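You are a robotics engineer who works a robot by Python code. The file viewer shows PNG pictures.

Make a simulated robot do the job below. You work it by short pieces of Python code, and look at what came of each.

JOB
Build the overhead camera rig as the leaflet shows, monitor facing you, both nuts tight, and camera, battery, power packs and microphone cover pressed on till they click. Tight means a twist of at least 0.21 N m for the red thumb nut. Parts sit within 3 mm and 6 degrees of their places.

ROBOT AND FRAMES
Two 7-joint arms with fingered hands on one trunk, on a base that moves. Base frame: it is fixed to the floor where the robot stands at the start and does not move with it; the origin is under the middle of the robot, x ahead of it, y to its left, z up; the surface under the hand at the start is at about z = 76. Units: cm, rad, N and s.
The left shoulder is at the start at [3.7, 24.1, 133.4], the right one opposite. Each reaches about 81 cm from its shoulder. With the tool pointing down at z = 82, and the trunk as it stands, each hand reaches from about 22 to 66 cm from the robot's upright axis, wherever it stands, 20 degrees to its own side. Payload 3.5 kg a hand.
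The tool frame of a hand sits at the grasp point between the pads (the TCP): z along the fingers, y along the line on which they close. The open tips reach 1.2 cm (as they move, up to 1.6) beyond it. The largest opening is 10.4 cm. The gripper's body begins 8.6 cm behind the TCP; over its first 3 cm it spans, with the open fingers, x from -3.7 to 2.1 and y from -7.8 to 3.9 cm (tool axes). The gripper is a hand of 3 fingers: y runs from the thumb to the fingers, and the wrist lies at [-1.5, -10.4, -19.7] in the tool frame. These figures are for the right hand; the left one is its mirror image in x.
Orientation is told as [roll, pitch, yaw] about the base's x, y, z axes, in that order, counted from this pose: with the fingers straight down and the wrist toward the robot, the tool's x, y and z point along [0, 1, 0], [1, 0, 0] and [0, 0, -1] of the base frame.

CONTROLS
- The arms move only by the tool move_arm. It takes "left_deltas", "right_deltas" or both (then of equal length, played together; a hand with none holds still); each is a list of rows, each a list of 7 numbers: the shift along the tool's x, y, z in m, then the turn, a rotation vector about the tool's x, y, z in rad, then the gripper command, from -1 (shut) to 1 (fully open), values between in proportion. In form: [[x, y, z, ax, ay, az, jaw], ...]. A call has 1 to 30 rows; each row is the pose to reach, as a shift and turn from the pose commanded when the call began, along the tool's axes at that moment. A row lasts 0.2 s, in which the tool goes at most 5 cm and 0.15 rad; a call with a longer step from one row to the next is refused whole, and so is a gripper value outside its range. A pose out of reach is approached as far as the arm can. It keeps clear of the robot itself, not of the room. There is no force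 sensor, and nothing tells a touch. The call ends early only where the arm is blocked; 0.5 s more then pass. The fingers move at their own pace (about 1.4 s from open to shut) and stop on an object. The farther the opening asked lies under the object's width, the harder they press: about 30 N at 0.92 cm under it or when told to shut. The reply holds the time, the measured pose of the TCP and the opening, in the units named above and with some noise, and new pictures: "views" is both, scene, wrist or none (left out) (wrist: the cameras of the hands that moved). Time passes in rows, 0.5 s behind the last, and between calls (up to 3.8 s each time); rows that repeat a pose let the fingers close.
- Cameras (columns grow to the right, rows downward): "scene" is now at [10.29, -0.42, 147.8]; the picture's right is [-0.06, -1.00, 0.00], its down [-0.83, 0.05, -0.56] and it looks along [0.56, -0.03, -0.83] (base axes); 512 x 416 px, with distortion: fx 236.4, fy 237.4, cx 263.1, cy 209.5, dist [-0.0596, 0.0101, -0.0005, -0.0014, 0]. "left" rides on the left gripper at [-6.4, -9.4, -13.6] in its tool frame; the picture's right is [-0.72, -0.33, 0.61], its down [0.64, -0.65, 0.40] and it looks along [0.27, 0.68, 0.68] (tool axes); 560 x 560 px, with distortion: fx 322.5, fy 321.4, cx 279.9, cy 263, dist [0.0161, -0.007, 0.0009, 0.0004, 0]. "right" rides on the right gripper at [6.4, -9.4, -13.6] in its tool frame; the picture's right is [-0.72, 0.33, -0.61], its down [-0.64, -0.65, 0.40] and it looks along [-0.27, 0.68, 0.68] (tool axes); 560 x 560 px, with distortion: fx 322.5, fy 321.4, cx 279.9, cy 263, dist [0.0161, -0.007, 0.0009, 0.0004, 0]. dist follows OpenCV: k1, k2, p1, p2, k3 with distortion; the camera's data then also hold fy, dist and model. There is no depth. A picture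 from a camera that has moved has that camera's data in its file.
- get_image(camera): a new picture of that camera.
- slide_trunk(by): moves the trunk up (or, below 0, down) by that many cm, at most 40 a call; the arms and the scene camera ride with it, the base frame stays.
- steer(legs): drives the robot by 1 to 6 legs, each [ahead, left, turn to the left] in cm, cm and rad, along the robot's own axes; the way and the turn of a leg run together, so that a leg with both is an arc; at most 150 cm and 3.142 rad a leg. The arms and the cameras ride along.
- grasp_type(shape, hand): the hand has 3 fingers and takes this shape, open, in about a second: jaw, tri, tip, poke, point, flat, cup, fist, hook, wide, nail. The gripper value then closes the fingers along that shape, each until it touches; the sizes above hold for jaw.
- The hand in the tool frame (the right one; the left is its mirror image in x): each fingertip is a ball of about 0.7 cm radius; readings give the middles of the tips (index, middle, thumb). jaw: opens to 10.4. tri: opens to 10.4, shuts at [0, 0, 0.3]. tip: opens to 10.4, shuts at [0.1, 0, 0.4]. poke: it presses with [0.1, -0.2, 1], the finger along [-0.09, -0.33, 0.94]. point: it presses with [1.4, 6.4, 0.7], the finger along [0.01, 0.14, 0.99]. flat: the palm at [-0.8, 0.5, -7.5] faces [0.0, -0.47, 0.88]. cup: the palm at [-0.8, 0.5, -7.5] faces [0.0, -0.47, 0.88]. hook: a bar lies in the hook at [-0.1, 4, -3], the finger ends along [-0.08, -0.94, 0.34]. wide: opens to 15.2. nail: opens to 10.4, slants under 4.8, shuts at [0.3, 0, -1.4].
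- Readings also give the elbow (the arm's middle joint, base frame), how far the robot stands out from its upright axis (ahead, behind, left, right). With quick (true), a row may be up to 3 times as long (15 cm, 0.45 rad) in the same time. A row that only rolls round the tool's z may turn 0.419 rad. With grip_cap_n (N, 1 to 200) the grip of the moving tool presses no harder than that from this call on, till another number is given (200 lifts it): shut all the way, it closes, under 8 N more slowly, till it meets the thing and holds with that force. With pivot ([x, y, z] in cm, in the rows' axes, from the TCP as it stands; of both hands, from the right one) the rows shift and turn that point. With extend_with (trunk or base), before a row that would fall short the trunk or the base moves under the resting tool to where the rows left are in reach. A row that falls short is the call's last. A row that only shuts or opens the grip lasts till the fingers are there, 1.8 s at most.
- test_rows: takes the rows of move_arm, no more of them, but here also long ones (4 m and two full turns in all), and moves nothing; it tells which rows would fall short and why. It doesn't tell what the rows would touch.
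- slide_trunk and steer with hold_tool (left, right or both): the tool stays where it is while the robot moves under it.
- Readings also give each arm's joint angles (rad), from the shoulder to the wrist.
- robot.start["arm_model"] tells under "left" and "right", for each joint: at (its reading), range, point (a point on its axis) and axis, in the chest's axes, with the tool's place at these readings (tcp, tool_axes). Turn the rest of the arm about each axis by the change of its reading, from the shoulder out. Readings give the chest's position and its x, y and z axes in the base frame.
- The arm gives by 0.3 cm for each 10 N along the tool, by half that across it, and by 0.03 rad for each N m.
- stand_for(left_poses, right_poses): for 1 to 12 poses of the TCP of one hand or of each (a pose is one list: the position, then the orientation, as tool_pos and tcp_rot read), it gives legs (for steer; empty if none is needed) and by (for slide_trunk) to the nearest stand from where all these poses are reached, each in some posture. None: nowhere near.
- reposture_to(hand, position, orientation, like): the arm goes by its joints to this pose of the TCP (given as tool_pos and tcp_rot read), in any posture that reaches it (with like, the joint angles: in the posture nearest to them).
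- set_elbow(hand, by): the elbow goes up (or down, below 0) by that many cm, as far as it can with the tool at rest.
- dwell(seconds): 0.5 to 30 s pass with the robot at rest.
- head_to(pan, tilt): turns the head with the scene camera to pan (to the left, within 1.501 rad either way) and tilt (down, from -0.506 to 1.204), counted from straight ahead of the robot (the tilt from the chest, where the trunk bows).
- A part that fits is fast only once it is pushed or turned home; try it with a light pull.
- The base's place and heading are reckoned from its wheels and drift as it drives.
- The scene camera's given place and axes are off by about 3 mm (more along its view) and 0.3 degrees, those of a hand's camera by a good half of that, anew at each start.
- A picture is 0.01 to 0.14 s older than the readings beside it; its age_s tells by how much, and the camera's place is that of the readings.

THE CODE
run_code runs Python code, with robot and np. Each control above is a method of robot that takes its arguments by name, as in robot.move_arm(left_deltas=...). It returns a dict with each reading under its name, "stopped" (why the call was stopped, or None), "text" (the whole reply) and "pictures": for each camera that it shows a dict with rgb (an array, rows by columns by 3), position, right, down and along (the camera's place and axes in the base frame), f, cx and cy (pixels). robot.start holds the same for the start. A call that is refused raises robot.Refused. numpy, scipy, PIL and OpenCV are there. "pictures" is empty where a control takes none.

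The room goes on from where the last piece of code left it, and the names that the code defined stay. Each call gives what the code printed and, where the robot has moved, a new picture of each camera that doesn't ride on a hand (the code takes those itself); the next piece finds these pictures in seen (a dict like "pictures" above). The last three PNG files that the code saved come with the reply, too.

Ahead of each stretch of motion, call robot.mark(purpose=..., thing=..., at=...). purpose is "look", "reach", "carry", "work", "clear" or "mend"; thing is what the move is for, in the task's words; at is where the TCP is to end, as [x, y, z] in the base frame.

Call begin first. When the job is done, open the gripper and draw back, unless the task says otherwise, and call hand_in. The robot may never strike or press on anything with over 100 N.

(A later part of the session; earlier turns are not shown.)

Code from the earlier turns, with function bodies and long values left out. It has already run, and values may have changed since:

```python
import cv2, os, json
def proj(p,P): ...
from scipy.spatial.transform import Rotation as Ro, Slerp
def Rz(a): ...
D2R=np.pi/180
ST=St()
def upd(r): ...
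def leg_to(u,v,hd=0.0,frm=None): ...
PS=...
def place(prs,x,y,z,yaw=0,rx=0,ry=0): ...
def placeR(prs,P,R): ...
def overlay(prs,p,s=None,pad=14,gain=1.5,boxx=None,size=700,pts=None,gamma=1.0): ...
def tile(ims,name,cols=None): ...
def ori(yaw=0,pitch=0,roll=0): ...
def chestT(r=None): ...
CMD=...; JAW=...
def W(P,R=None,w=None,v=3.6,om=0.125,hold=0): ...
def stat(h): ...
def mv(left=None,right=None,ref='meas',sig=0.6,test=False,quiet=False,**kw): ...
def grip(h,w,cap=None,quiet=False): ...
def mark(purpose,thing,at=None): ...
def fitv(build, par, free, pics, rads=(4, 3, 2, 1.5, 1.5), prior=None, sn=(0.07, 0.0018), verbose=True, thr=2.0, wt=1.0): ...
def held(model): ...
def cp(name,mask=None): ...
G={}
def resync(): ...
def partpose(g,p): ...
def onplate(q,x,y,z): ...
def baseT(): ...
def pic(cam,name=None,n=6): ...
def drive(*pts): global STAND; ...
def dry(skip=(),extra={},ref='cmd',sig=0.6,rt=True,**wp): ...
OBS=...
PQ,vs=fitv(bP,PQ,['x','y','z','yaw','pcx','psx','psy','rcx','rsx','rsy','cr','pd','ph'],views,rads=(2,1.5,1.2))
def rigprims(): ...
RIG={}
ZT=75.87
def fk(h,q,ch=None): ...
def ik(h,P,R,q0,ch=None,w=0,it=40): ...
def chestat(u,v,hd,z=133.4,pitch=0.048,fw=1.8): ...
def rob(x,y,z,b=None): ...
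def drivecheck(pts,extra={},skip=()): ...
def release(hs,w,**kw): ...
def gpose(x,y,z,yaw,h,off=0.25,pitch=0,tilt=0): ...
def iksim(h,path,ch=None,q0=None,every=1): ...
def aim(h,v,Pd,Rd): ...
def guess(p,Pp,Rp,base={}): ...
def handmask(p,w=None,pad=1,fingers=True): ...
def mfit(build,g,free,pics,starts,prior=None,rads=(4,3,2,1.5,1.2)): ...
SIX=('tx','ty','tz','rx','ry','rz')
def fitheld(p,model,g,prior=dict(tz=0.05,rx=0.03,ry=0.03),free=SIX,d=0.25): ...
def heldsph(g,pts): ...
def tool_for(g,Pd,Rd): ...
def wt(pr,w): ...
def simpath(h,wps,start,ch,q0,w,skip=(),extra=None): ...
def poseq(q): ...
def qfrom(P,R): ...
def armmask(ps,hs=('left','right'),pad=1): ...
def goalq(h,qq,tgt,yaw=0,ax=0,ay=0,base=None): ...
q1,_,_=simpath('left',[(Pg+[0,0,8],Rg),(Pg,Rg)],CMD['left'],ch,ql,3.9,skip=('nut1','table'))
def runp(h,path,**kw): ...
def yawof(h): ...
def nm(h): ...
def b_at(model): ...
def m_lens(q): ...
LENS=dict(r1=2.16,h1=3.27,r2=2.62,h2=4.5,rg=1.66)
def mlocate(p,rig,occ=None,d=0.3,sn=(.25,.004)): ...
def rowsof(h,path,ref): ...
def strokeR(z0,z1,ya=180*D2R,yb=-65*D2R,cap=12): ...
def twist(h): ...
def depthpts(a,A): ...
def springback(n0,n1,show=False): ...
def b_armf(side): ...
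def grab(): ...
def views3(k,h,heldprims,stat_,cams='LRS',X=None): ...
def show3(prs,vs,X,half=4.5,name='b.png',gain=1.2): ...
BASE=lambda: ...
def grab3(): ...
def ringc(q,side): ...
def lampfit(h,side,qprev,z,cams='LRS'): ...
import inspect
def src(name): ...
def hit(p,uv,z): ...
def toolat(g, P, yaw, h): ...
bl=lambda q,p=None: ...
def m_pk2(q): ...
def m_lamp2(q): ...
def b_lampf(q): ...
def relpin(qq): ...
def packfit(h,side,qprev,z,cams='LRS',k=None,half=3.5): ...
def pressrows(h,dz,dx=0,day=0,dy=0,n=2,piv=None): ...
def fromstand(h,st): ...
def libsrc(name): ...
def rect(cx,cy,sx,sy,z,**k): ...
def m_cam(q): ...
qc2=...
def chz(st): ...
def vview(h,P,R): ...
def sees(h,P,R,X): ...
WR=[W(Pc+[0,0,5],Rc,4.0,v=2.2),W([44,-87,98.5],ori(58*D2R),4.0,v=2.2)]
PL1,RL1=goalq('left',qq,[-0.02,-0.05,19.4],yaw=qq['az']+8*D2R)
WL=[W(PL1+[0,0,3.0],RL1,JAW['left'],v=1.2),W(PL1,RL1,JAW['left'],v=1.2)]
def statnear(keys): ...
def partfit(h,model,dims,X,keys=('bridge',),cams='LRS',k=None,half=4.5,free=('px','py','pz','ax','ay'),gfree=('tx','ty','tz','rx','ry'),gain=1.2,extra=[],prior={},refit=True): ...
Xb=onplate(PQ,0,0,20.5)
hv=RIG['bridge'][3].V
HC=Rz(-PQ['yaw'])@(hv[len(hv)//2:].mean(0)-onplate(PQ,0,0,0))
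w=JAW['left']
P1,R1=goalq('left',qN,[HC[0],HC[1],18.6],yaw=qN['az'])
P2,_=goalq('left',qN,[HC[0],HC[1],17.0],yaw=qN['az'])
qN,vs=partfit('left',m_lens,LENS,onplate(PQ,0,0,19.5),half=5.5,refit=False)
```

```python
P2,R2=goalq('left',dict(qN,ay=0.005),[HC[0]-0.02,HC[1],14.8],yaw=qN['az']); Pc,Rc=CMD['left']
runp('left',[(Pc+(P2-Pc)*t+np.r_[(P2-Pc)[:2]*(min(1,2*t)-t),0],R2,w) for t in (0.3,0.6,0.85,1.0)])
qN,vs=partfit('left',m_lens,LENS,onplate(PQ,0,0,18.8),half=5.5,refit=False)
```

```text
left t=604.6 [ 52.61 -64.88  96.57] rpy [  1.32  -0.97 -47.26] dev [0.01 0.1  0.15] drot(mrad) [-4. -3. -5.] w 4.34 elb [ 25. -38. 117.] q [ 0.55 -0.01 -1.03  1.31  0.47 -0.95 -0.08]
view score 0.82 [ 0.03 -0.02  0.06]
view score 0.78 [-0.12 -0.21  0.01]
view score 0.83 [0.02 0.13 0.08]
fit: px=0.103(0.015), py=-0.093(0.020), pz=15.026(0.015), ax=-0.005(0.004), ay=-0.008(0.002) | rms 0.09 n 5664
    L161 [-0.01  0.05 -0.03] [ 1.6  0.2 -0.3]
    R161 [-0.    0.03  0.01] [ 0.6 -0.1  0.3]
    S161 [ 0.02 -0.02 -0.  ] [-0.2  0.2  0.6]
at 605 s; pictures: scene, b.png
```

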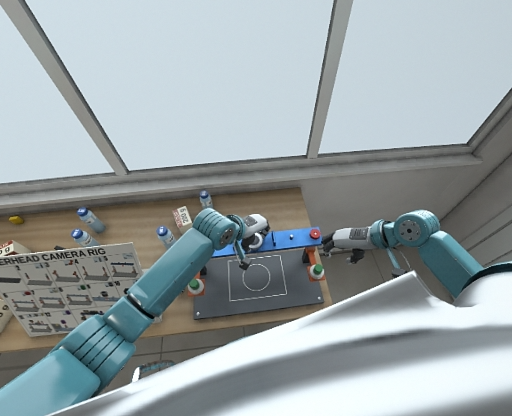

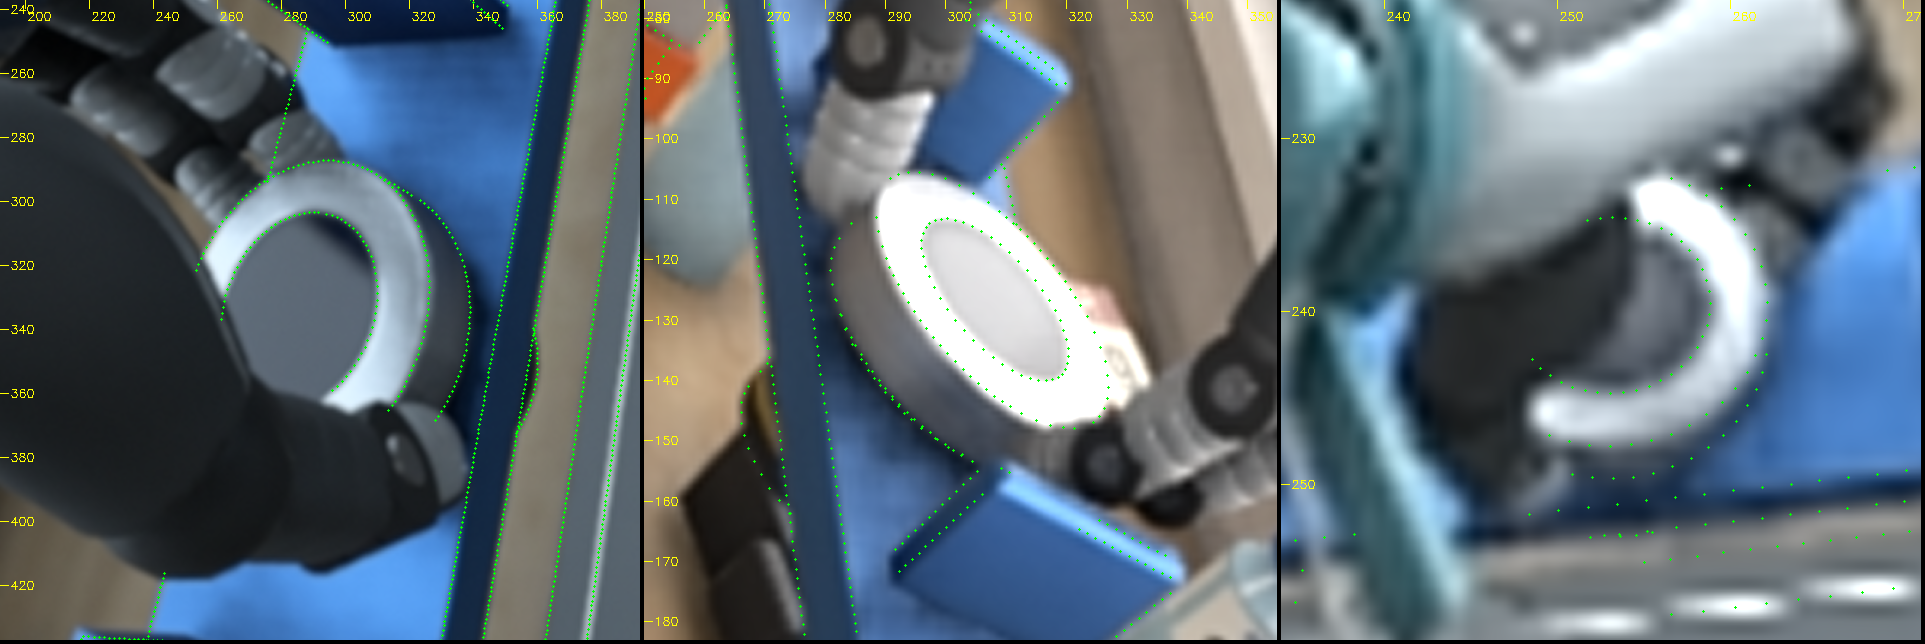

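```python
Pc,Rc=CMD['left']; Pn=Pc+Rz(PQ['yaw'])@[-0.09,0.03,-0.1]
runp('left',[(Pn,Rc,w)])
mark('clear','lens',Pn+[0,0,12])
release(['left'],6.4)
k=grab3(); X=onplate(PQ,0,0,18.8); st=statnear(['bridge'])
vs=views3(k,'left',placeR(m_lens(LENS),*poseq(qN)),st,X=X)
bl=lambda q,p=None: st+[wt(x,3) for x in placeR(m_lens(LENS),*poseq(q))]
qN,vs=fitv(bl,dict(qN,pz=14.85,px=0,py=-0.05),['px','py','pz','ax','ay'],vs,rads=(4,3,2,1.5,1.2),sn=(.1,.002),wt=.3,prior=dict(ax=.02,ay=.02)); show3(bl(qN),vs,X,half=5)
```

```text
left t=604.9 [ 52.58 -64.87  96.56] rpy [  1.32  -0.97 -47.26] dev [0.07 0.09 0.24] drot(mrad) [-4. -3. -5.] w 4.34 elb [ 25. -38. 118.] q [ 0.54 -0.01 -1.03  1.32  0.47 -0.95 -0.08]
left t=606.6 [ 52.67 -64.86  96.49] rpy [  1.43  -1.32 -47.26] dev [0.16 0.1  0.17] drot(mrad) [-7. -8. -5.] w 6.34 elb [ 24. -38. 117.] q [ 0.54 -0.01 -1.03  1.32  0.46 -0.94 -0.08]
view score 0.82 [-0.06 -0.07  0.03]
view score 0.78 [-0.3  -0.22 -0.1 ]
view score 0.85 [-0.18 -0.04 -0.13]
fit: px=0.102(0.016), py=-0.086(0.019), pz=14.836(0.015), ax=0.005(0.004), ay=-0.007(0.002) | rms 0.08 n 5640
    L162 [-0.    0.01 -0.02] [ 0.6 -0.2 -0.1]
    R162 [-0.01  0.03  0.01] [0.5 0.2 0.3]
    S162 [ 0.02 -0.   -0.  ] [0.  0.1 0.5]
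at 607 s; pictures: scene, b.png
```

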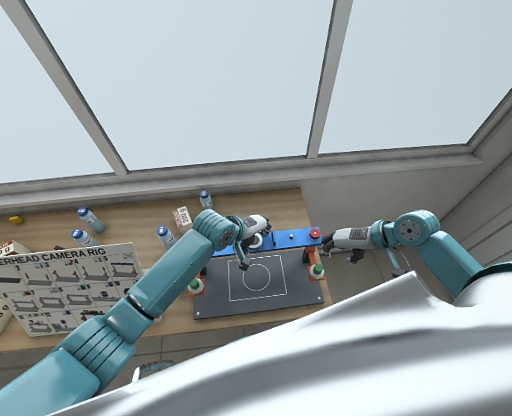

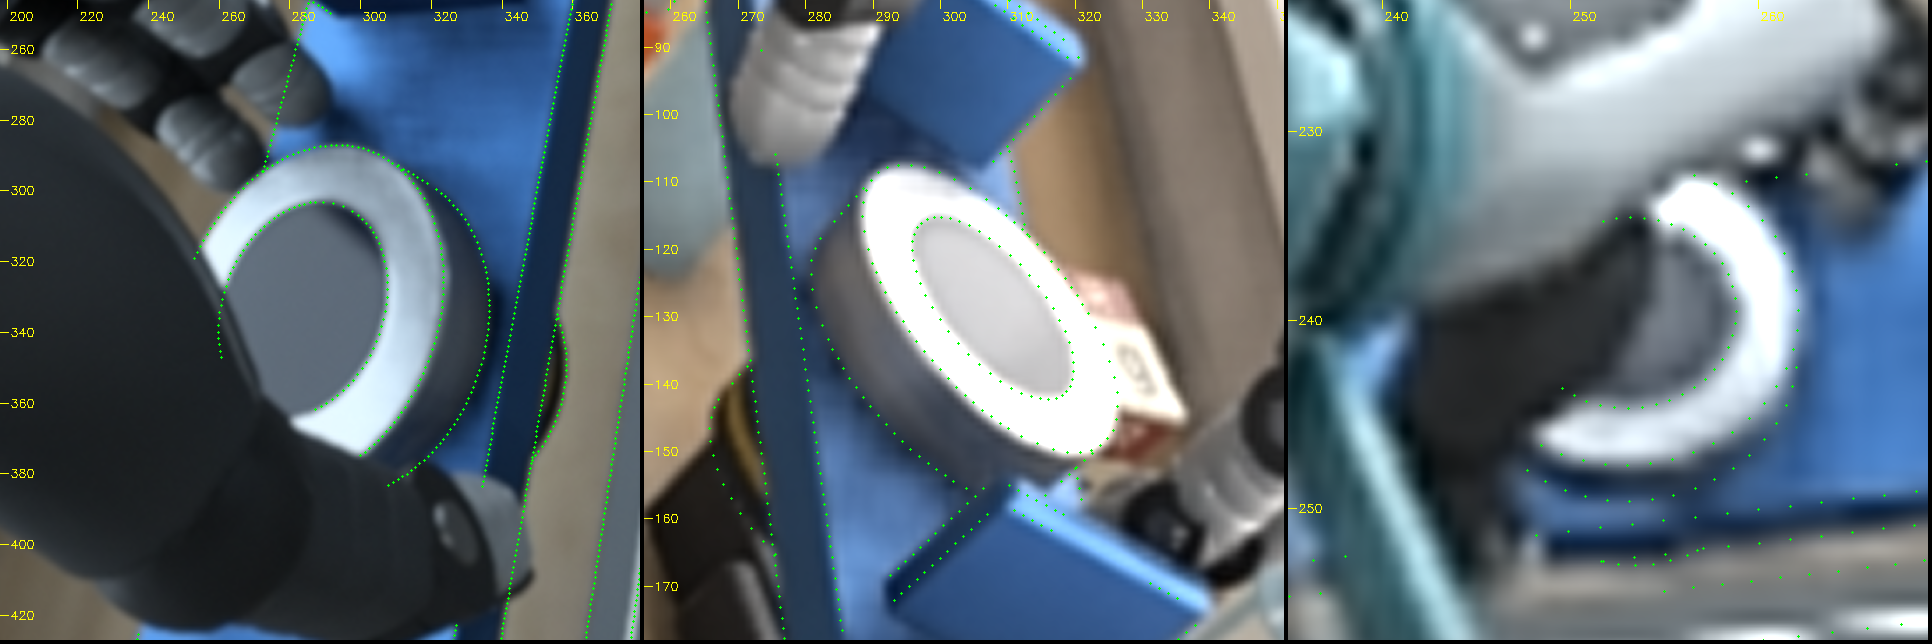

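```python
RIG['lens']=OBS['lensP']=place(m_lens(LENS),*onplate(PQ,0.1,-0.086,14.835)); OBS['lensP']=OBS['lensP'][:2]; EX={}
for n,uv in[('S148',(505,262)),('S148',(440,180)),('S148',(500,215)),('S133',(58,383)),('S151',(58,395)),('S162',(430,280)),('S162',(400,240))]:
    print(n,uv,hit(cp(n),uv,0))
# floor-plane mosaic of all scene pictures
sc=[n for n in PS if n.startswith('S')]; print(len(sc))
us=np.arange(-120,110,0.5); vs_=np.arange(-200,160,0.5); U,V=np.meshgrid(us[::-1],vs_[::-1],indexing='ij'); Xf=np.stack([U,V,0*U],-1).reshape(-1,3)
def floorview(n):
    p=cp(n); d=Xf-p['position']; z=d@p['along']; uv=proj(p,Xf); ok=(z>0.45*np.linalg.norm(d,axis=1))
    m=cv2.remap(p['rgb'],uv[:,0].reshape(U.shape).astype(np.float32),uv[:,1].reshape(U.shape).astype(np.float32),cv2.INTER_LINEAR); m[~ok.reshape(U.shape)]=0
    for g_ in range(-100,101,50): cv2.putText(m,str(g_),(2,int((109.5-g_)*2)),0,.4,(255,255,0),1)
    for g_ in range(-150,151,50): cv2.putText(m,str(g_),(int((159.5-g_)*2),12),0,.4,(255,255,0),1)
    return m
hd=[(n,round(np.degrees(np.arctan2(cp(n)['along'][1],cp(n)['along'][0])))) for n in sc]; hd.sort(key=lambda a:a[1]); print(hd[:6],hd[-6:])
tile([floorview(hd[0][0]),floorview(hd[1][0]),floorview('S162'),floorview(hd[-1][0])],'a.png',cols=2)
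```

```text
S148 (505, 262) [ -47.71 -140.99    0.  ]
S148 (440, 180) [  19.04 -181.75    0.  ]
S148 (500, 215) [ -31.81 -182.67    0.  ]
S133 (58, 383) [-67.95  46.23   0.  ]
S151 (58, 395) [-68.71  46.06   0.  ]
S162 (430, 280) [  57.87 -185.47    0.  ]
S162 (400, 240) [  90.63 -178.14    0.  ]
55
[('S1', -44), ('S148', -42), ('S49', -23), ('S54', -23), ('S55', -23), ('S56', -23)] [('S133', 50), ('S134', 50), ('S151', 50), ('S152', 50), ('S3', 51), ('S2', 59)]
at 607 s; pictures: a.png
```

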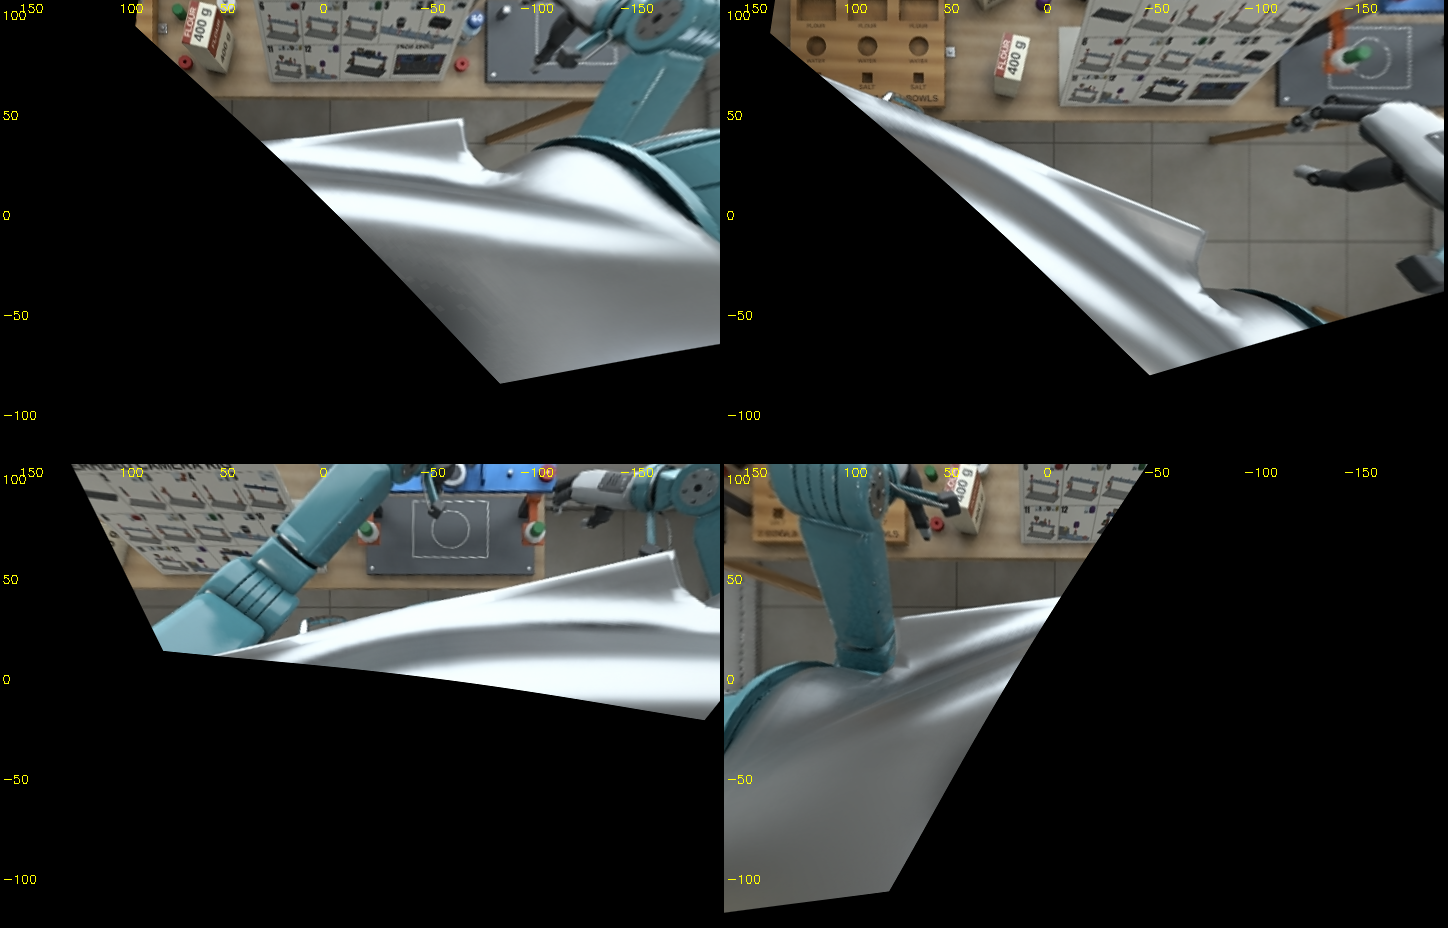

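```python
Pc,Rc=CMD['left']; hd=baseT()[2]
Lc=rob(36,31,116)
WL=[W(Pc+[0,0,5.5],Rc,6.4,v=2.5),W([47,-50,112],ori(-45*D2R),7.2),W(Lc,ori(hd-55*D2R),7.8)]
dry(left=WL,skip=('lensP',))
st=(12.5,-54,-60,134); ch=chz(st)
P0=np.array([st[0],st[1],0])+Rz(st[2]*D2R)@[36,31,107]; print(P0)
Pg=np.array([qc2['x'],qc2['y'],ZT+2.3])+Rz(qc2['a'])@[0.3,0,0]
q,path,out=simpath('left',[(Pg+[0.5,-3,27],ori(-155*D2R)),(Pg+[0.5,0,18],ori(-164.3*D2R)),(Pg,ori(-164.3*D2R))],(P0,ori((st[2]-55)*D2R)),ch,np.array([0.3,0.7,-0.6,2.0,1.0,-1.5,-0.6]),7.8,skip=('camera','table'))
print(np.round([o[1] for o in out],1))
```

```text
left n 17 end [ 39.74 -24.83 116.  ] rpy [  0.    0.  -42.6] ikerr 0.00 q [ 0.1   1.16 -0.09  2.1   1.5  -1.19 -0.46] elb [  6. -11. 131.] | rbridge 0.5(finger@0)
arm-arm 14.3
every row is in reach
[ 57.35 -69.68 107.  ]
  q [ 0.14  0.8  -0.2   0.87  1.46 -1.51 -2.39] err 0.01 marg 0.29 j6 maxdq 0.18 plate 2.8(finger), rbridge 3.5(finger), postL 3.7(finger), leaflet 6.9(upper)
[0. 0. 0. 0. 0. 0. 0. 0. 0. 0. 0. 0. 0. 0. 0. 0. 0. 0. 0.]
at 607 s; pictures: scene
```

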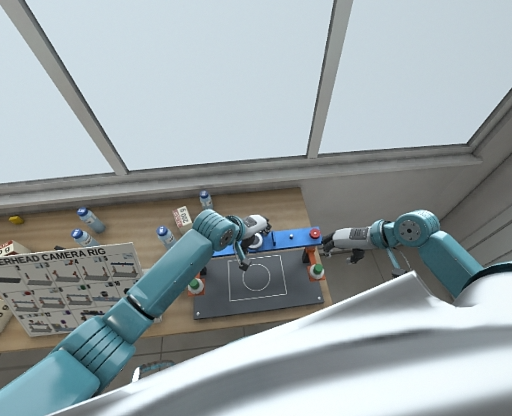

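```python
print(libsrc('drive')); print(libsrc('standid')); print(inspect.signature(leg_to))
WL=[W(Pc+[0,0,5.5],Rc,6.4,v=2.5),W([56,-61,114],ori(-95*D2R),7.8)]
dry(left=WL,skip=('lensP',))
q=iksim('left',[(Pc+[0,0,5.5],Rc,7),(np.array([54,-63,108.]),ori(-70*D2R),7),(np.array([56,-61,114.]),ori(-95*D2R),7)])[-1][0]
b=baseT()
for t in np.linspace(0,1,9):
    s_=b+(np.array([12.5,-54,-60*D2R])-b)*t; ch=chestat(*s_,143,pitch=0.02,fw=0.6)
    for i in range(3): q,e=ik('left',np.array([56,-61,114.]),ori(-95*D2R),q,ch,w=0.05)
    print(np.round(q,2),round(e,2),np.round(fk('left',q,ch)[2][3]))
```

```text
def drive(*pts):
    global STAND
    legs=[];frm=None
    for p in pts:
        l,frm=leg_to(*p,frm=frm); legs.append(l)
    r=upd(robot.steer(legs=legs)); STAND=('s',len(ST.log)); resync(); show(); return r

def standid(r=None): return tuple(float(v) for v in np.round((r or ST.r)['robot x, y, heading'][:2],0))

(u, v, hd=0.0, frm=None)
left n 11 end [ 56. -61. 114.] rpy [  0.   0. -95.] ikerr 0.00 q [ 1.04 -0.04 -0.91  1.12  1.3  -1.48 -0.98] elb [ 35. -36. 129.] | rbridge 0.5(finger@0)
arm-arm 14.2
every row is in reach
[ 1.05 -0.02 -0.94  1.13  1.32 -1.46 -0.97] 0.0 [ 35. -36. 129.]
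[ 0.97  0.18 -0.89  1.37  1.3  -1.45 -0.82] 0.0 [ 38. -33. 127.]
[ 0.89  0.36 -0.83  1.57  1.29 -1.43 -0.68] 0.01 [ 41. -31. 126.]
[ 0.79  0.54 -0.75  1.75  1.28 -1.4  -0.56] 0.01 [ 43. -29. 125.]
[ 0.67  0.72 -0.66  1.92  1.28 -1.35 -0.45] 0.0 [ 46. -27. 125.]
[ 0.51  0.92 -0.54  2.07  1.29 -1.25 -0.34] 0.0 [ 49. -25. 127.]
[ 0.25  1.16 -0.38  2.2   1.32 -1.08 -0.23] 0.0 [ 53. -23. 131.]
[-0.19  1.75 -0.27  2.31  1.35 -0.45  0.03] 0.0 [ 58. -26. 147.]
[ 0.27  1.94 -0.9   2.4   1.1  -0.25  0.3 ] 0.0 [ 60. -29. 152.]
at 607 s; pictures: scene
```

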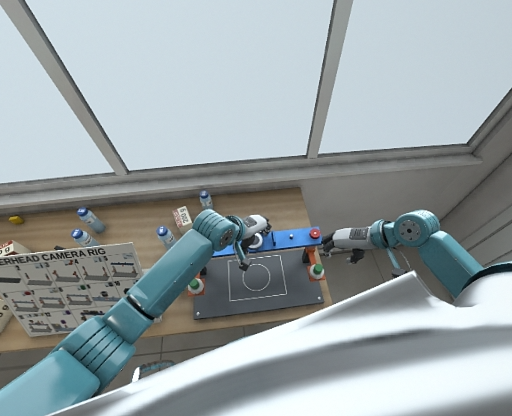

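```python
WL=[W(Pc+[0,0,5.5],Rc,6.4,v=2.5),W([47,-50,112],ori(-45*D2R),7.2),W(Lc,ori(hd-55*D2R),7.8)]
mark('reach','camera',Pg)
mv(left=WL,ref='cmd')
drivecheck([(12.5,-54,-60*D2R)])
```

```text
left t=610.5 [ 39.86 -24.61 115.79] rpy [  0.29  -0.11 -42.8 ] dev [ 0.12  0.22 -0.21] drot(mrad) [ 2. -5. -4.] w 7.5 elb [  6. -11. 132.] q [ 0.11  1.19 -0.12  2.09  1.52 -1.16 -0.48]
drive: max u 12.5 right/rbridge 5.5(finger), right/nutR 6.2(finger), right/packR 6.9(finger), right/upR 7.3(finger), right/lampR 8.8(finger)
at 611 s; pictures: scene
```

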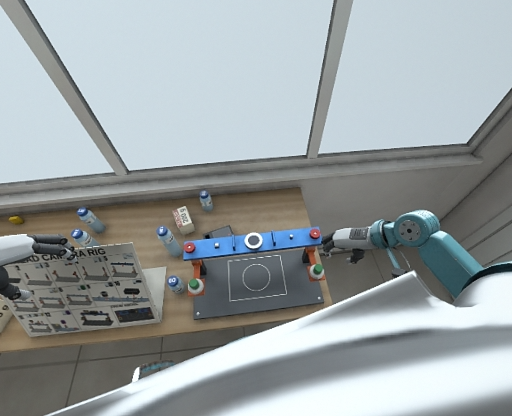

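```python
drive((12.5,-54,-60*D2R))
k=grab3(); print(cp('L%d'%k)['position'])
tile([cp('L%d'%k)['rgb'],cp('R%d'%k)['rgb']],'a.png')
```

```text
t 614.0 baseT [ 12.33 -54.  ] -1.0469 chest [ 12.48 -54.56 142.89] out [42.2, 24.0, 59.4, 47.9]
  left T [ 57.3  -70.   115.82] rpyT(deg) [   0.17    0.06 -115.33] w 7.5 elb [ 60.3  -33.78 131.46] q [0.113, 1.19, -0.119, 2.089, 1.513, -1.159, -0.476]
  right T [ -0.88 -92.58  98.48] rpyT(deg) [ -0.     0.23 -14.72] w 3.79 elb [-27.01 -68.39 120.08] q [-0.506, 0.585, 0.206, 2.1, 1.028, -1.103, -0.754]
[ 55.49 -58.77 129.31]
at 614 s; pictures: scene, a.png
```

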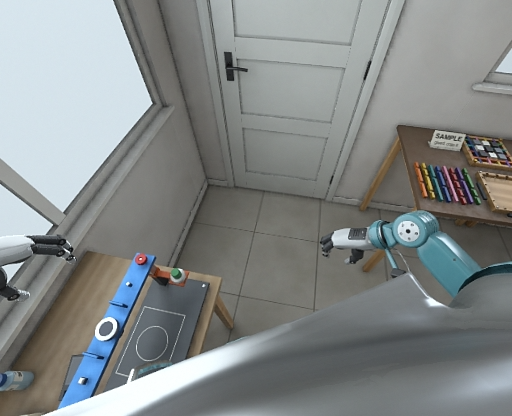

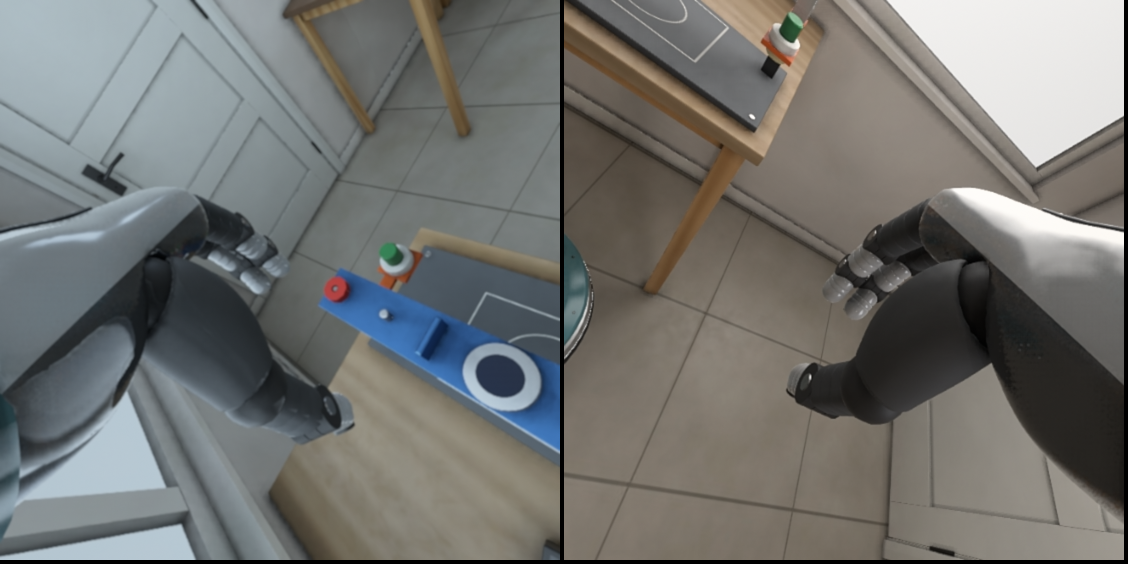

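```python
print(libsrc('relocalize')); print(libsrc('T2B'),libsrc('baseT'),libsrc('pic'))
for c in 'LRS':
    p=cp(c+str(k)); p=armmask(p) if c=='S' else handmask(p); p=p or cp(c+str(k))
    v=mlocate(p,rigprims()); print(c,v['position']-p['position'],Ro.from_matrix(np.c_[v['right'],v['down'],v['along']]@np.c_[p['right'],p['down'],p['along']].T).as_rotvec()*1e3)
```

```text
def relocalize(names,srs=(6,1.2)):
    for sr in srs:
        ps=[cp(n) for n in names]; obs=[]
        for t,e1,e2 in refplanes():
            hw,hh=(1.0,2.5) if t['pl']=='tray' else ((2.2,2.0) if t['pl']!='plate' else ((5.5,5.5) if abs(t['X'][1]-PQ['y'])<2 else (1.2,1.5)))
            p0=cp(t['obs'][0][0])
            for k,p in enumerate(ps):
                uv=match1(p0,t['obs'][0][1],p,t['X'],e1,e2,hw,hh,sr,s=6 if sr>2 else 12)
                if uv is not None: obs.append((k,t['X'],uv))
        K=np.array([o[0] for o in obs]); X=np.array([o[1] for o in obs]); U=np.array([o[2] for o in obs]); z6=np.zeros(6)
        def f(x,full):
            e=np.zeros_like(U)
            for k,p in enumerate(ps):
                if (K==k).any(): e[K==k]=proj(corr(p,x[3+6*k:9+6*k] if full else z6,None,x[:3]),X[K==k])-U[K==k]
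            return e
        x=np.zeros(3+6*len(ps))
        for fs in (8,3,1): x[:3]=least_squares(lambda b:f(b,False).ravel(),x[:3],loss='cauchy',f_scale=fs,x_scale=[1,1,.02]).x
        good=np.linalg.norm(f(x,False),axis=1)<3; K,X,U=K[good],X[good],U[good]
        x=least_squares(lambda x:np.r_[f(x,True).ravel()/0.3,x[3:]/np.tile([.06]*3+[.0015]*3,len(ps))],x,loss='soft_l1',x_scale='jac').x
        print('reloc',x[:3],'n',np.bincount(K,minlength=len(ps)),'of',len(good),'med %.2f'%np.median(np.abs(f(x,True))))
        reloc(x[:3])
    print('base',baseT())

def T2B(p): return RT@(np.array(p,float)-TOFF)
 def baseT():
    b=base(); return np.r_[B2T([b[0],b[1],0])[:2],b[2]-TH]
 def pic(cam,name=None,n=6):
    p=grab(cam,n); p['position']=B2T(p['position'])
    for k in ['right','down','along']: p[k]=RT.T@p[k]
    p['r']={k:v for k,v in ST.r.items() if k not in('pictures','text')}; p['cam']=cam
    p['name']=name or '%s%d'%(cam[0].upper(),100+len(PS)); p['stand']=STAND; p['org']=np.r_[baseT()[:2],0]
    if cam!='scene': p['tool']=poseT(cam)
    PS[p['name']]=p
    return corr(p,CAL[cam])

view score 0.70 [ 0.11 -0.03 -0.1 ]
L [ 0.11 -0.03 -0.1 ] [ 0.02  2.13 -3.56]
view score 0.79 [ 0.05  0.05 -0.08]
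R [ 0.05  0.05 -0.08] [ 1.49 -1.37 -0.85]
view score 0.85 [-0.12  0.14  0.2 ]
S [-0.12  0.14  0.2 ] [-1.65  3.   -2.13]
at 614 s; pictures: none, as the robot has not moved
```

```python
upd(robot.slide_trunk(by=-9)); resync(); stat('left')
yawc=qc2['a']
Pg,Rg=gpose(*(np.array([qc2['x'],qc2['y'],ZT+2.3])+Rz(yawc)@[0.3,0.1,0]),yawc,'left',off=0.12)
WL=[W(Pg+[0.5,-3,27],ori(-155*D2R),7.8),W(Pg+[0.7,0,18],Rg,7.8),W(Pg+[0,0,4.5],Rg,7.8)]
dry(left=WL+[W(Pg,Rg,7.8)],skip=('camera','table'))
```

```text
left t=615.7 [ 57.36 -69.94 106.85] rpy [   0.17   -0.06 -115.33] dev [0. 0. 0.] drot(mrad) [0. 0. 0.] w 7.5 elb [ 61. -33. 125.] q [ 0.08  1.29 -0.12  2.13  1.56 -1.06 -0.46]
left n 15 end [ 65.98 -51.93  78.17] rpy [   0.     0.  -164.3] ikerr 0.01 q [ 0.18  0.85 -0.35  0.85  1.58 -1.46 -2.39] elb [ 57. -39. 114.] | plate 2.8(finger@14), postL 3.6(finger@11), rbridge 3.7(finger@9)
arm-arm 36.1
every row is in reach
at 616 s; pictures: scene
```

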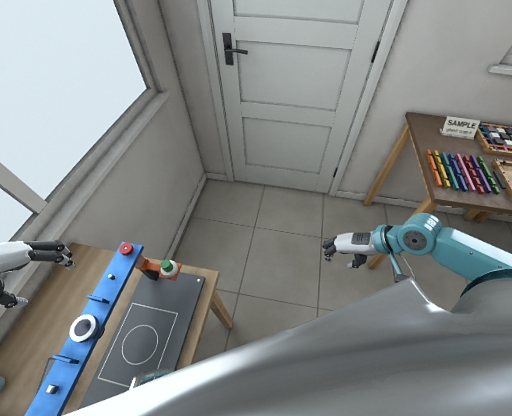

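```python
mv(left=WL,ref='cmd')
n=nm('left'); p=pic('left',n)
qc3=mfit(b_at(m_cam),dict(qc2),['x','y','a'],[handmask(p)],[{},{'x':.4},{'x':-.4},{'y':.4},{'y':-.4}])
tile([overlay(b_at(m_cam)(qc3),p,size=800,pad=30,gain=1.7),p['rgb']],'a.png')
```

```text
left t=618.8 [ 66.04 -51.95  82.63] rpy [   0.06   -0.11 -164.32] dev [ 0.07 -0.02 -0.04] drot(mrad) [-2.  2. -0.] w 7.5 elb [ 57. -35. 116.] q [ 0.04  0.94 -0.22  1.1   1.6  -1.51 -2.25]
score 0.46 {'x': 66.277, 'y': -52.017, 'a': -2.873}
at 619 s; pictures: scene, a.png
```

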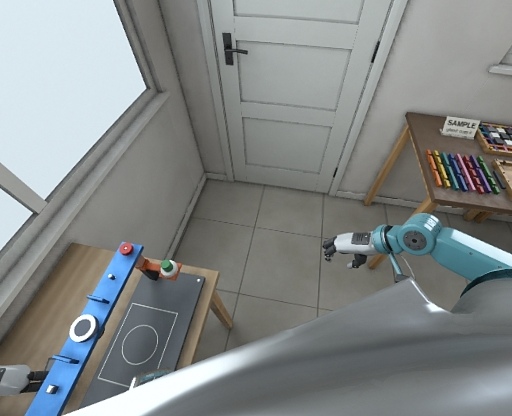

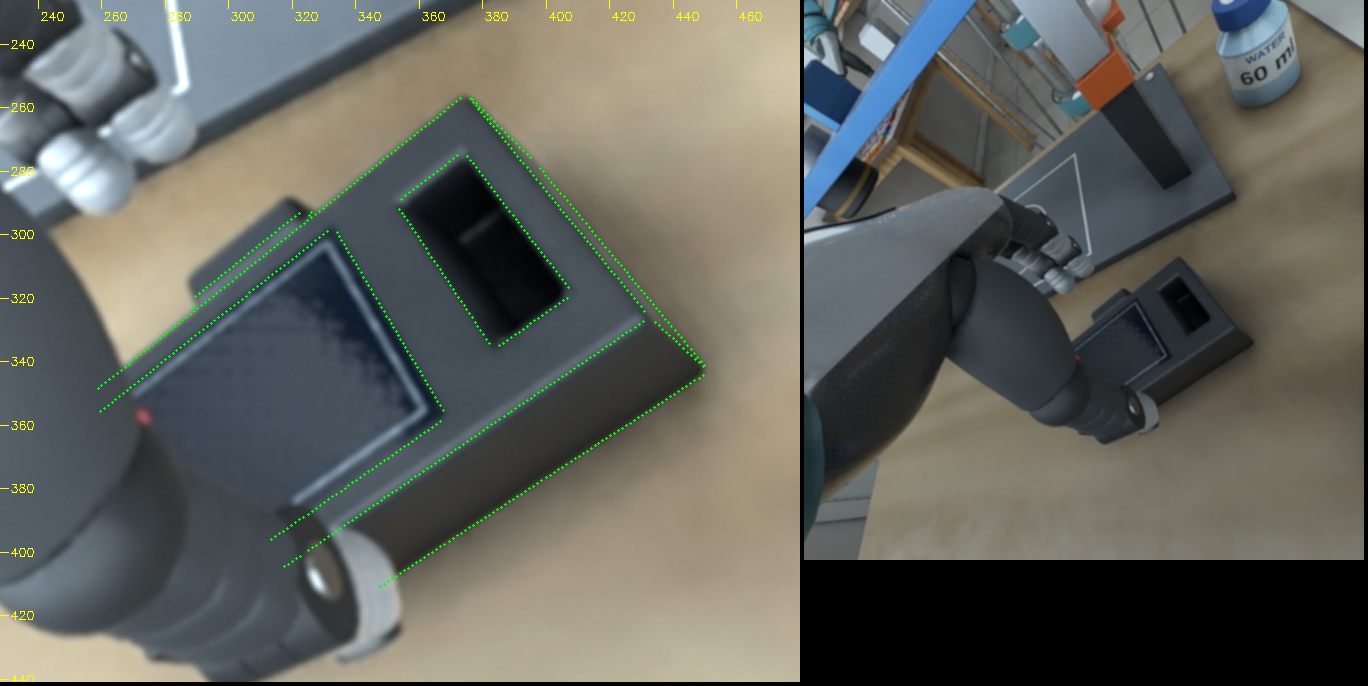

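```python
nC=n
vv=[handmask(cp(n_)) for n_ in [nC,'L15','R21','R23']]
qc4,vv=fitv(b_at(m_cam),dict(qc3,bt=1.2,b0=0.7,b1=3.05,by=0,bl=3.4,y=-51.93),['x','y','a'],vv,sn=(.2,.001),rads=(4,3,2,1.5))
qc4,vv=fitv(b_at(m_cam),qc4,['x','y','a','W','L','H','sx','sy','sl','sw','ey','ew','el','bt','by','bl','b0','b1'],vv,sn=(.1,.001),rads=(2,1.5,1.2,1.2))
tile([overlay(b_at(m_cam)(qc4),v,size=640,pad=8,gain=1.5) for v in vv[:3]],'a.png')
```

```text
fit: x=66.280(0.101), y=-51.907(0.101), a=-2.870(0.001) | rms 0.21 n 1721
    L164 [ 0.09 -0.06  0.01] [-1.2  0.4 -0. ]
    L15 [-0.   -0.01  0.  ] [-0.2  0.6  0.4]
    R21 [-0.01  0.09  0.03] [-0.2  0.6 -0.1]
    R23 [-0.06  0.03 -0.01] [-0.2  0.4 -0.5]
fit: x=66.289(0.058), y=-51.904(0.053), a=-2.871(0.001), W=5.432(0.012), L=10.970(0.027), H=3.568(0.012), sx=0.043(0.008), sy=-3.946(0.012), sl=3.437(0.016), sw=1.577(0.008), ey=1.555(0.011), ew=4.393(0.015), el=6.851(0.027), bt=1.208(0.056), by=0.079(0.054), bl=3.423(0.107), b0=0.999(0.115), b1=3.016(0.043) | rms 0.17 n 1728
    L164 [-0.01 -0.01 -0.01] [-0.9  0.5 -0.1]
    L15 [-0.02 -0.01  0.01] [-0.1  0.5  0.4]
    R21 [-0.01  0.   -0.  ] [-0.1  0.5 -0.1]
    R23 [-0.01 -0.    0.  ] [-0.1  0.3 -0.5]
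at 619 s; pictures: a.png
```

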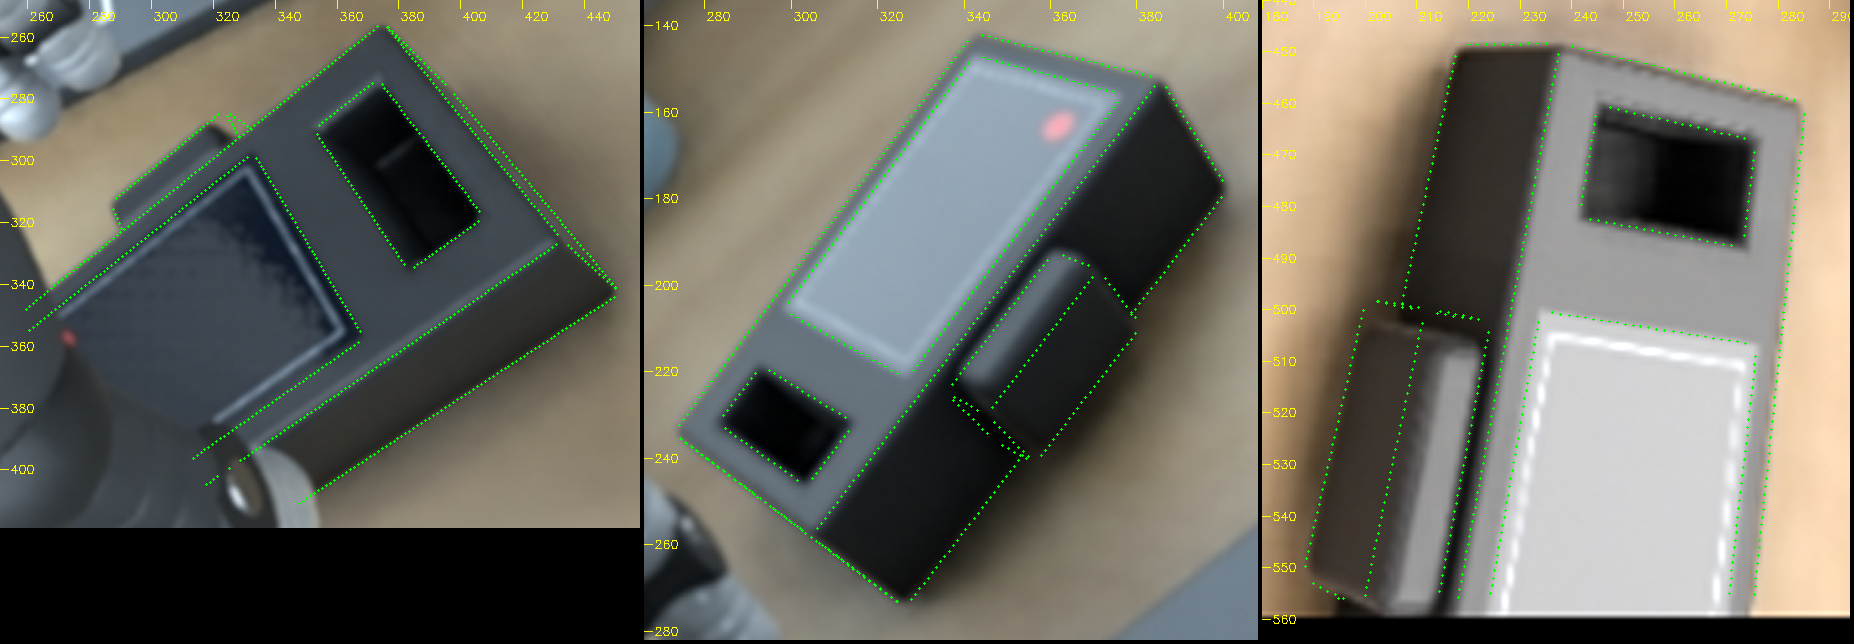

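```python
CAMD={k_:qc4[k_] for k_ in ['W','L','H','sx','sy','sl','sw','ey','ew','el','bt','by','bl','b0','b1']}; CAMD.update(bt=1.0,by=0.15,bl=3.2,b0=0.7,b1=3.05,sx=0.02,sy=-3.96)
a=qc3['a']; C=np.array([qc3['x'],qc3['y'],ZT]); Pd=C+Rz(a)@[0.5,-0.05,2.25]; Rd=ori(a)
Pa,Ra=aim('left',p,Pd,Rd); Pa[2]=Pd[2]; print(Pa)
Pc,Rc=CMD['left']
runp('left',[(Pc+(Pa-Pc)*t+np.r_[(Pa-Pc)[:2]*(1-t),0],Ra,8.4) for t in (0.1,0.3,0.6,0.88,1.0)])
grip('left',0.8,cap=26)
n=nm('left'); p=pic('left',n)
g=guess(p,C,Rz(a),CAMD); print({k_:round(g[k_],2) for k_ in SIX})
g=G['left']=fitheld(p,m_cam,g,prior=dict(tz=.05,rx=.02,ry=.02),d=0.3)
tile([overlay(held(m_cam)(g,p),p,size=900,pad=20,gain=1.7)],'a.png')
```

```text
[ 65.62 -51.95  78.12]
left t=620.1 [ 65.48 -52.02  77.99] rpy [   0.      0.29 -164.72] dev [-0.15 -0.06 -0.13] drot(mrad) [ 0. -2. -1.] w 8.21 elb [ 56. -38. 113.] q [ 0.14  0.83 -0.28  0.89  1.52 -1.47 -2.38]
left t=621.5 [ 65.49 -51.88  78.13] rpy [   0.06    0.4  -164.84] dev [-0.14  0.07  0.01] drot(mrad) [-0. -4. -3.] w 5.55 elb [ 56. -38. 113.] q [ 0.14  0.83 -0.28  0.89  1.52 -1.47 -2.37]
tips [[-0.61, 3.66, 0.41], [1.14, 3.68, 0.33], [0.0, -3.78, 0.22]]
{'tx': np.float64(0.16), 'ty': np.float64(-0.44), 'tz': np.float64(2.17), 'rx': np.float64(-0.0), 'ry': np.float64(-0.0), 'rz': np.float64(-0.0)}
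score 0.49 {'tx': 0.051, 'ty': -0.498, 'tz': 2.25, 'rx': -0.024, 'ry': -0.007, 'rz': -0.002}
at 621 s; pictures: scene, a.png
```

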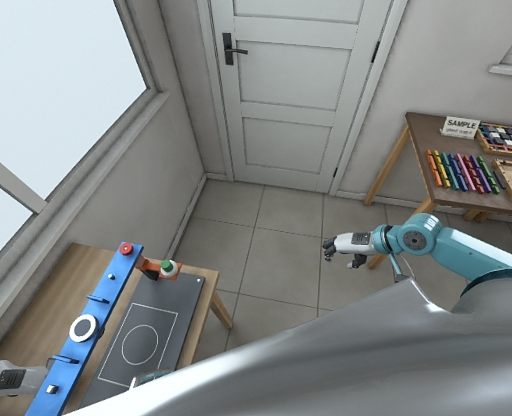

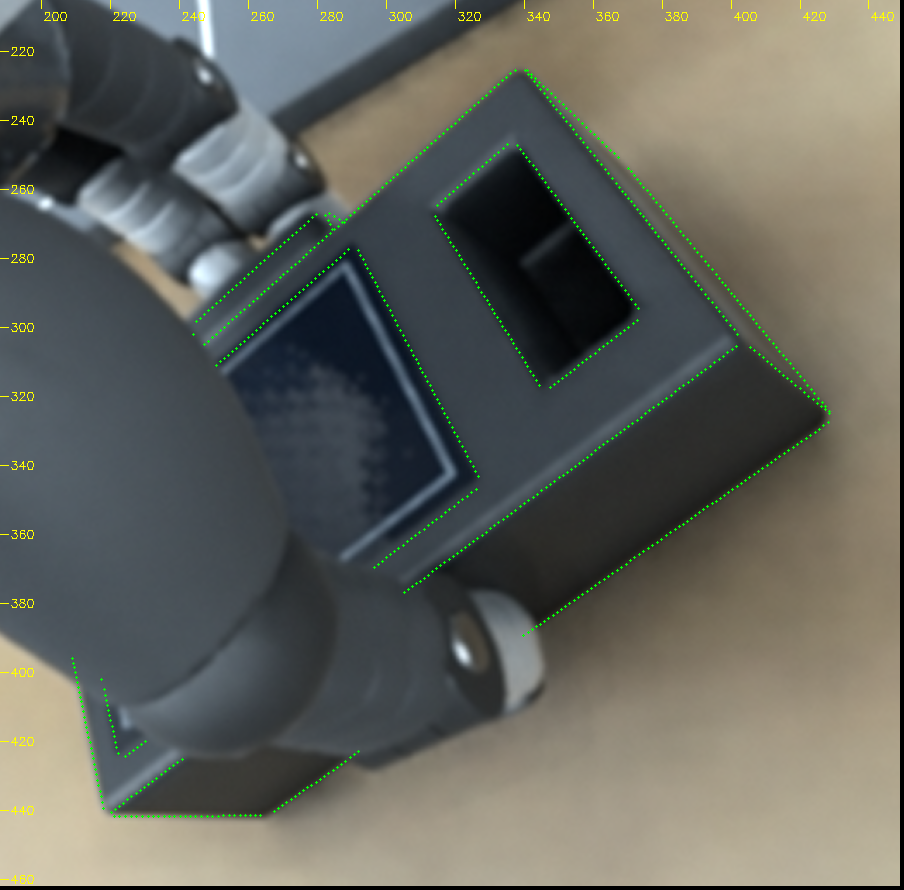

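```python
OBS.pop('camera',None)
CS=[(x,y,1.8,2.2) for x in(-1.1,1.1) for y in(-3.9,-1.3,1.3,3.9)]+[(2.6,0,1.8,1.4)]
EX={'left':heldsph(G['left'],CS)}
Pc,Rc=CMD['left']; qn_=np.array(ST.r['left_joint angles'])
Pf,Rf=tool_for(G['left'],onplate(PQ,0,0,19.35),Rz(PQ['yaw'])); print(Pf,np.degrees(yawof(Rf)))
q1,_,_=simpath('left',[(Pc+[0.7,0,18],Rc),(Pc+[0,-2,27],ori(-150*D2R)),(np.array([57,-62,106.]),ori(-80*D2R))],(Pc,Rc),chestT(),qn_,5.5,skip=('table',),extra=EX['left'])
for st in[(12.3,-54,-60,134),(12.3,-54,-60,143),(12.3,-54,-60,150),(12,-60,-30,145),(12,-64,-10,143),(11.5,-66,5,143)]:
    print(st); q,path,out=simpath('left',[(Pf+[0,0,8],ori(-30*D2R)),(Pf+[0,0,4],Rf),(Pf,Rf)],(np.array([57,-62,106.]),ori(-80*D2R)),chz(st),q1,5.5,skip=('lensP',),extra=None)
    print('    elbow',np.round(out[-1][2][3]))
```

```text
Traceback (most recent call last):
  File "code302", line 5, in <module>
    Pf,Rf=tool_for(G['left'],onplate(PQ,0,0,19.35),Rz(PQ['yaw'])); print(Pf,np.degrees(yawof(Rf)))
                                                                                       ~~~~~^^^^
  File "code153", line 1, in yawof
    def yawof(h): R=CMD[h][1]; return np.arctan2(R[1,1],R[0,1])
                    ~~~^^^
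TypeError: unhashable type: 'numpy.ndarray'
at 621 s; pictures: none, as the robot has not moved
```

```python
print(Pf,np.degrees(np.arctan2(Rf[1,1],Rf[0,1])))
q1,_,_=simpath('left',[(Pc+[0.7,0,18],Rc),(Pc+[0,-2,27],ori(-150*D2R)),(np.array([57,-62,106.]),ori(-80*D2R))],(Pc,Rc),chestT(),qn_,5.5,skip=('table',),extra=EX['left'])
for st in[(12.3,-54,-60,134),(12.3,-54,-60,143),(12.3,-54,-60,150),(12,-60,-30,145),(12,-64,-10,143),(11.5,-66,5,143)]:
    print(st); q,path,out=simpath('left',[(Pf+[0,0,8],ori(-30*D2R)),(Pf+[0,0,4],Rf),(Pf,Rf)],(np.array([57,-62,106.]),ori(-80*D2R)),chz(st),q1,5.5,skip=('lensP',),extra=None)
    print('    elbow',np.round(out[-1][2][3]))
```

```text
[ 53.58 -64.61  98.74] -0.25899278836569156
  q [-0.66  0.93  0.62  2.49  1.06 -1.19  0.11] err 0.00 marg 0.02 j4 maxdq 0.17 postL 3.8(finger), rbridge 4.1(finger), plate 4.9(finger), f200 5.4(held)
(12.3, -54, -60, 134)
  q [ 1.02  1.08 -1.63  2.45  0.54 -1.92  2.43] err 4.46 marg 0.01 j4 maxdq 0.24 rbridge 2.4(finger), leaflet 8.3(upper), nutL 13.8(thumb), upL 14.9(thumb)
    elbow [ 64. -45. 124.]
(12.3, -54, -60, 143)
  q [-0.28  0.13 -0.14  2.17 -0.5  -1.63  1.13] err 0.00 marg 0.02 j4 maxdq 0.11 rbridge 2.4(finger), leaflet 12.8(upper), nutL 13.8(thumb), upL 14.9(thumb)
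    elbow [ 35. -37. 113.]
(12.3, -54, -60, 150)
  q [-0.3  -0.12  0.05  1.92 -0.63 -1.26  1.03] err 0.00 marg 0.24 j4 maxdq 0.12 rbridge 2.4(finger), nutL 13.8(thumb), upL 14.9(thumb), nutR 15.6(finger)
    elbow [ 28. -40. 121.]
(12, -60, -30, 145)
  q [ 0.1   0.26 -0.63  1.88 -0.31 -1.54  1.15] err 0.00 marg 0.34 j4 maxdq 0.14 rbridge 2.4(finger), nutL 13.8(thumb), upL 14.9(thumb), nutR 15.6(finger)
    elbow [ 33. -37. 116.]
(12, -64, -10, 143)
  q [ 0.29  0.16 -0.82  1.76 -0.22 -1.49  0.99] err 0.01 marg 0.39 j6 maxdq 0.14 rbridge 2.4(finger), nutL 13.8(thumb), upL 14.9(thumb), nutR 15.6(finger)
    elbow [ 29. -40. 114.]
(11.5, -66, 5, 143)
  q [ 0.41  0.02 -0.94  1.56 -0.14 -1.37  0.87] err 0.00 marg 0.42 j2 maxdq 0.14 rbridge 2.4(finger), nutL 13.8(thumb), upL 14.9(thumb), nutR 15.6(finger)
    elbow [ 25. -42. 116.]
at 621 s; pictures: none, as the robot has not moved
```

```python
w=JAW['left']; hd=baseT()[2]
WL=[W(Pc+[0.2,0,4],Rc,w,v=2.2),W(Pc+[0.7,0,19],Rc,w),W(Pc+[0,-3,28],ori(-150*D2R),w),W(rob(43,10,106.5),ori(hd-30*D2R),w)]
dry(left=WL,extra=EX,skip=('table',))
```

```text
left n 22 end [ 42.51 -86.23 106.5 ] rpy [  0.   0. -90.] ikerr 5.88 q [-0.98  2.56  0.43  2.14  2.85  0.36 -0.69] elb [ 60. -57. 145.] | postL 3.6(knuckle@0)
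arm-arm 34.4
every row is in reach
at 621 s; pictures: scene
```

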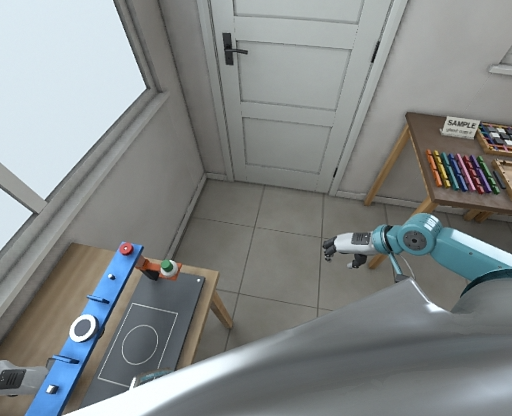

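```python
WL=[W(Pc+[0.2,0,4],Rc,w,v=2.2),W(Pc+[0.8,-0.5,18.5],Rc,w)]
dry(left=WL,extra=EX,skip=('table',))
mark('carry','camera',Pf)
mv(left=WL,ref='cmd')
upd(robot.slide_trunk(by=10)); resync(); stat('left'); stat('right')
n=nm('left'); p=pic('left',n)
g=G['left']=fitheld(p,m_cam,G['left'],prior=dict(tz=.05,rx=.02,ry=.02),d=0.2)
Pc,Rc=CMD['left']
WL=[W([62,-70,106.5],ori(-128*D2R),w),W(rob(44,12,106.5),ori(hd-28*D2R),w)]
dry(left=WL,extra=EX)
tile([overlay(held(m_cam)(g,p),p,size=700,pad=20,gain=1.5)],'a.png')
```

```text
left n 8 end [ 66.42 -52.45  96.62] rpy [  -0.     0.2 -164.6] ikerr 0.01 q [-0.26  1.23  0.09  1.53  1.85 -1.58 -1.97] elb [ 59. -30. 123.] | postL 3.6(knuckle@0)
arm-arm 36.1
every row is in reach
left t=623.5 [ 66.37 -52.48  96.56] rpy [   0.06    0.4  -164.84] dev [-0.05 -0.02 -0.06] drot(mrad) [-0. -4. -3.] w 5.44 elb [ 59. -30. 124.] q [-0.26  1.24  0.08  1.54  1.85 -1.56 -1.97]
left t=625.4 [ 66.55 -52.37 106.42] rpy [   0.06    0.34 -164.89] dev [0. 0. 0.] drot(mrad) [0. 0. 0.] w 5.44 elb [ 58. -31. 130.] q [-0.16  1.08  0.15  1.5   1.69 -1.74 -1.94]
right t=625.4 [ -0.87 -92.5   99.3 ] rpy [ -0.06   0.23 -14.72] dev [0. 0. 0.] drot(mrad) [0. 0. 0.] w 3.79 elb [-33. -79. 132.] q [-0.5   1.19 -0.22  2.1   1.04 -0.53 -0.3 ]
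score 0.51 {'tx': 0.124, 'ty': -0.488, 'tz': 2.311, 'rx': -0.045, 'ry': 0.01, 'rz': -0.003}
left n 14 end [ 44.74 -86.09 106.5 ] rpy [  0.   0. -88.] ikerr 0.00 q [ 0.3   0.3  -0.46  1.92  0.37 -1.37  0.09] elb [ 46. -49. 117.] | 
arm-arm 35.1
every row is in reach
at 625 s; pictures: scene, a.png
```

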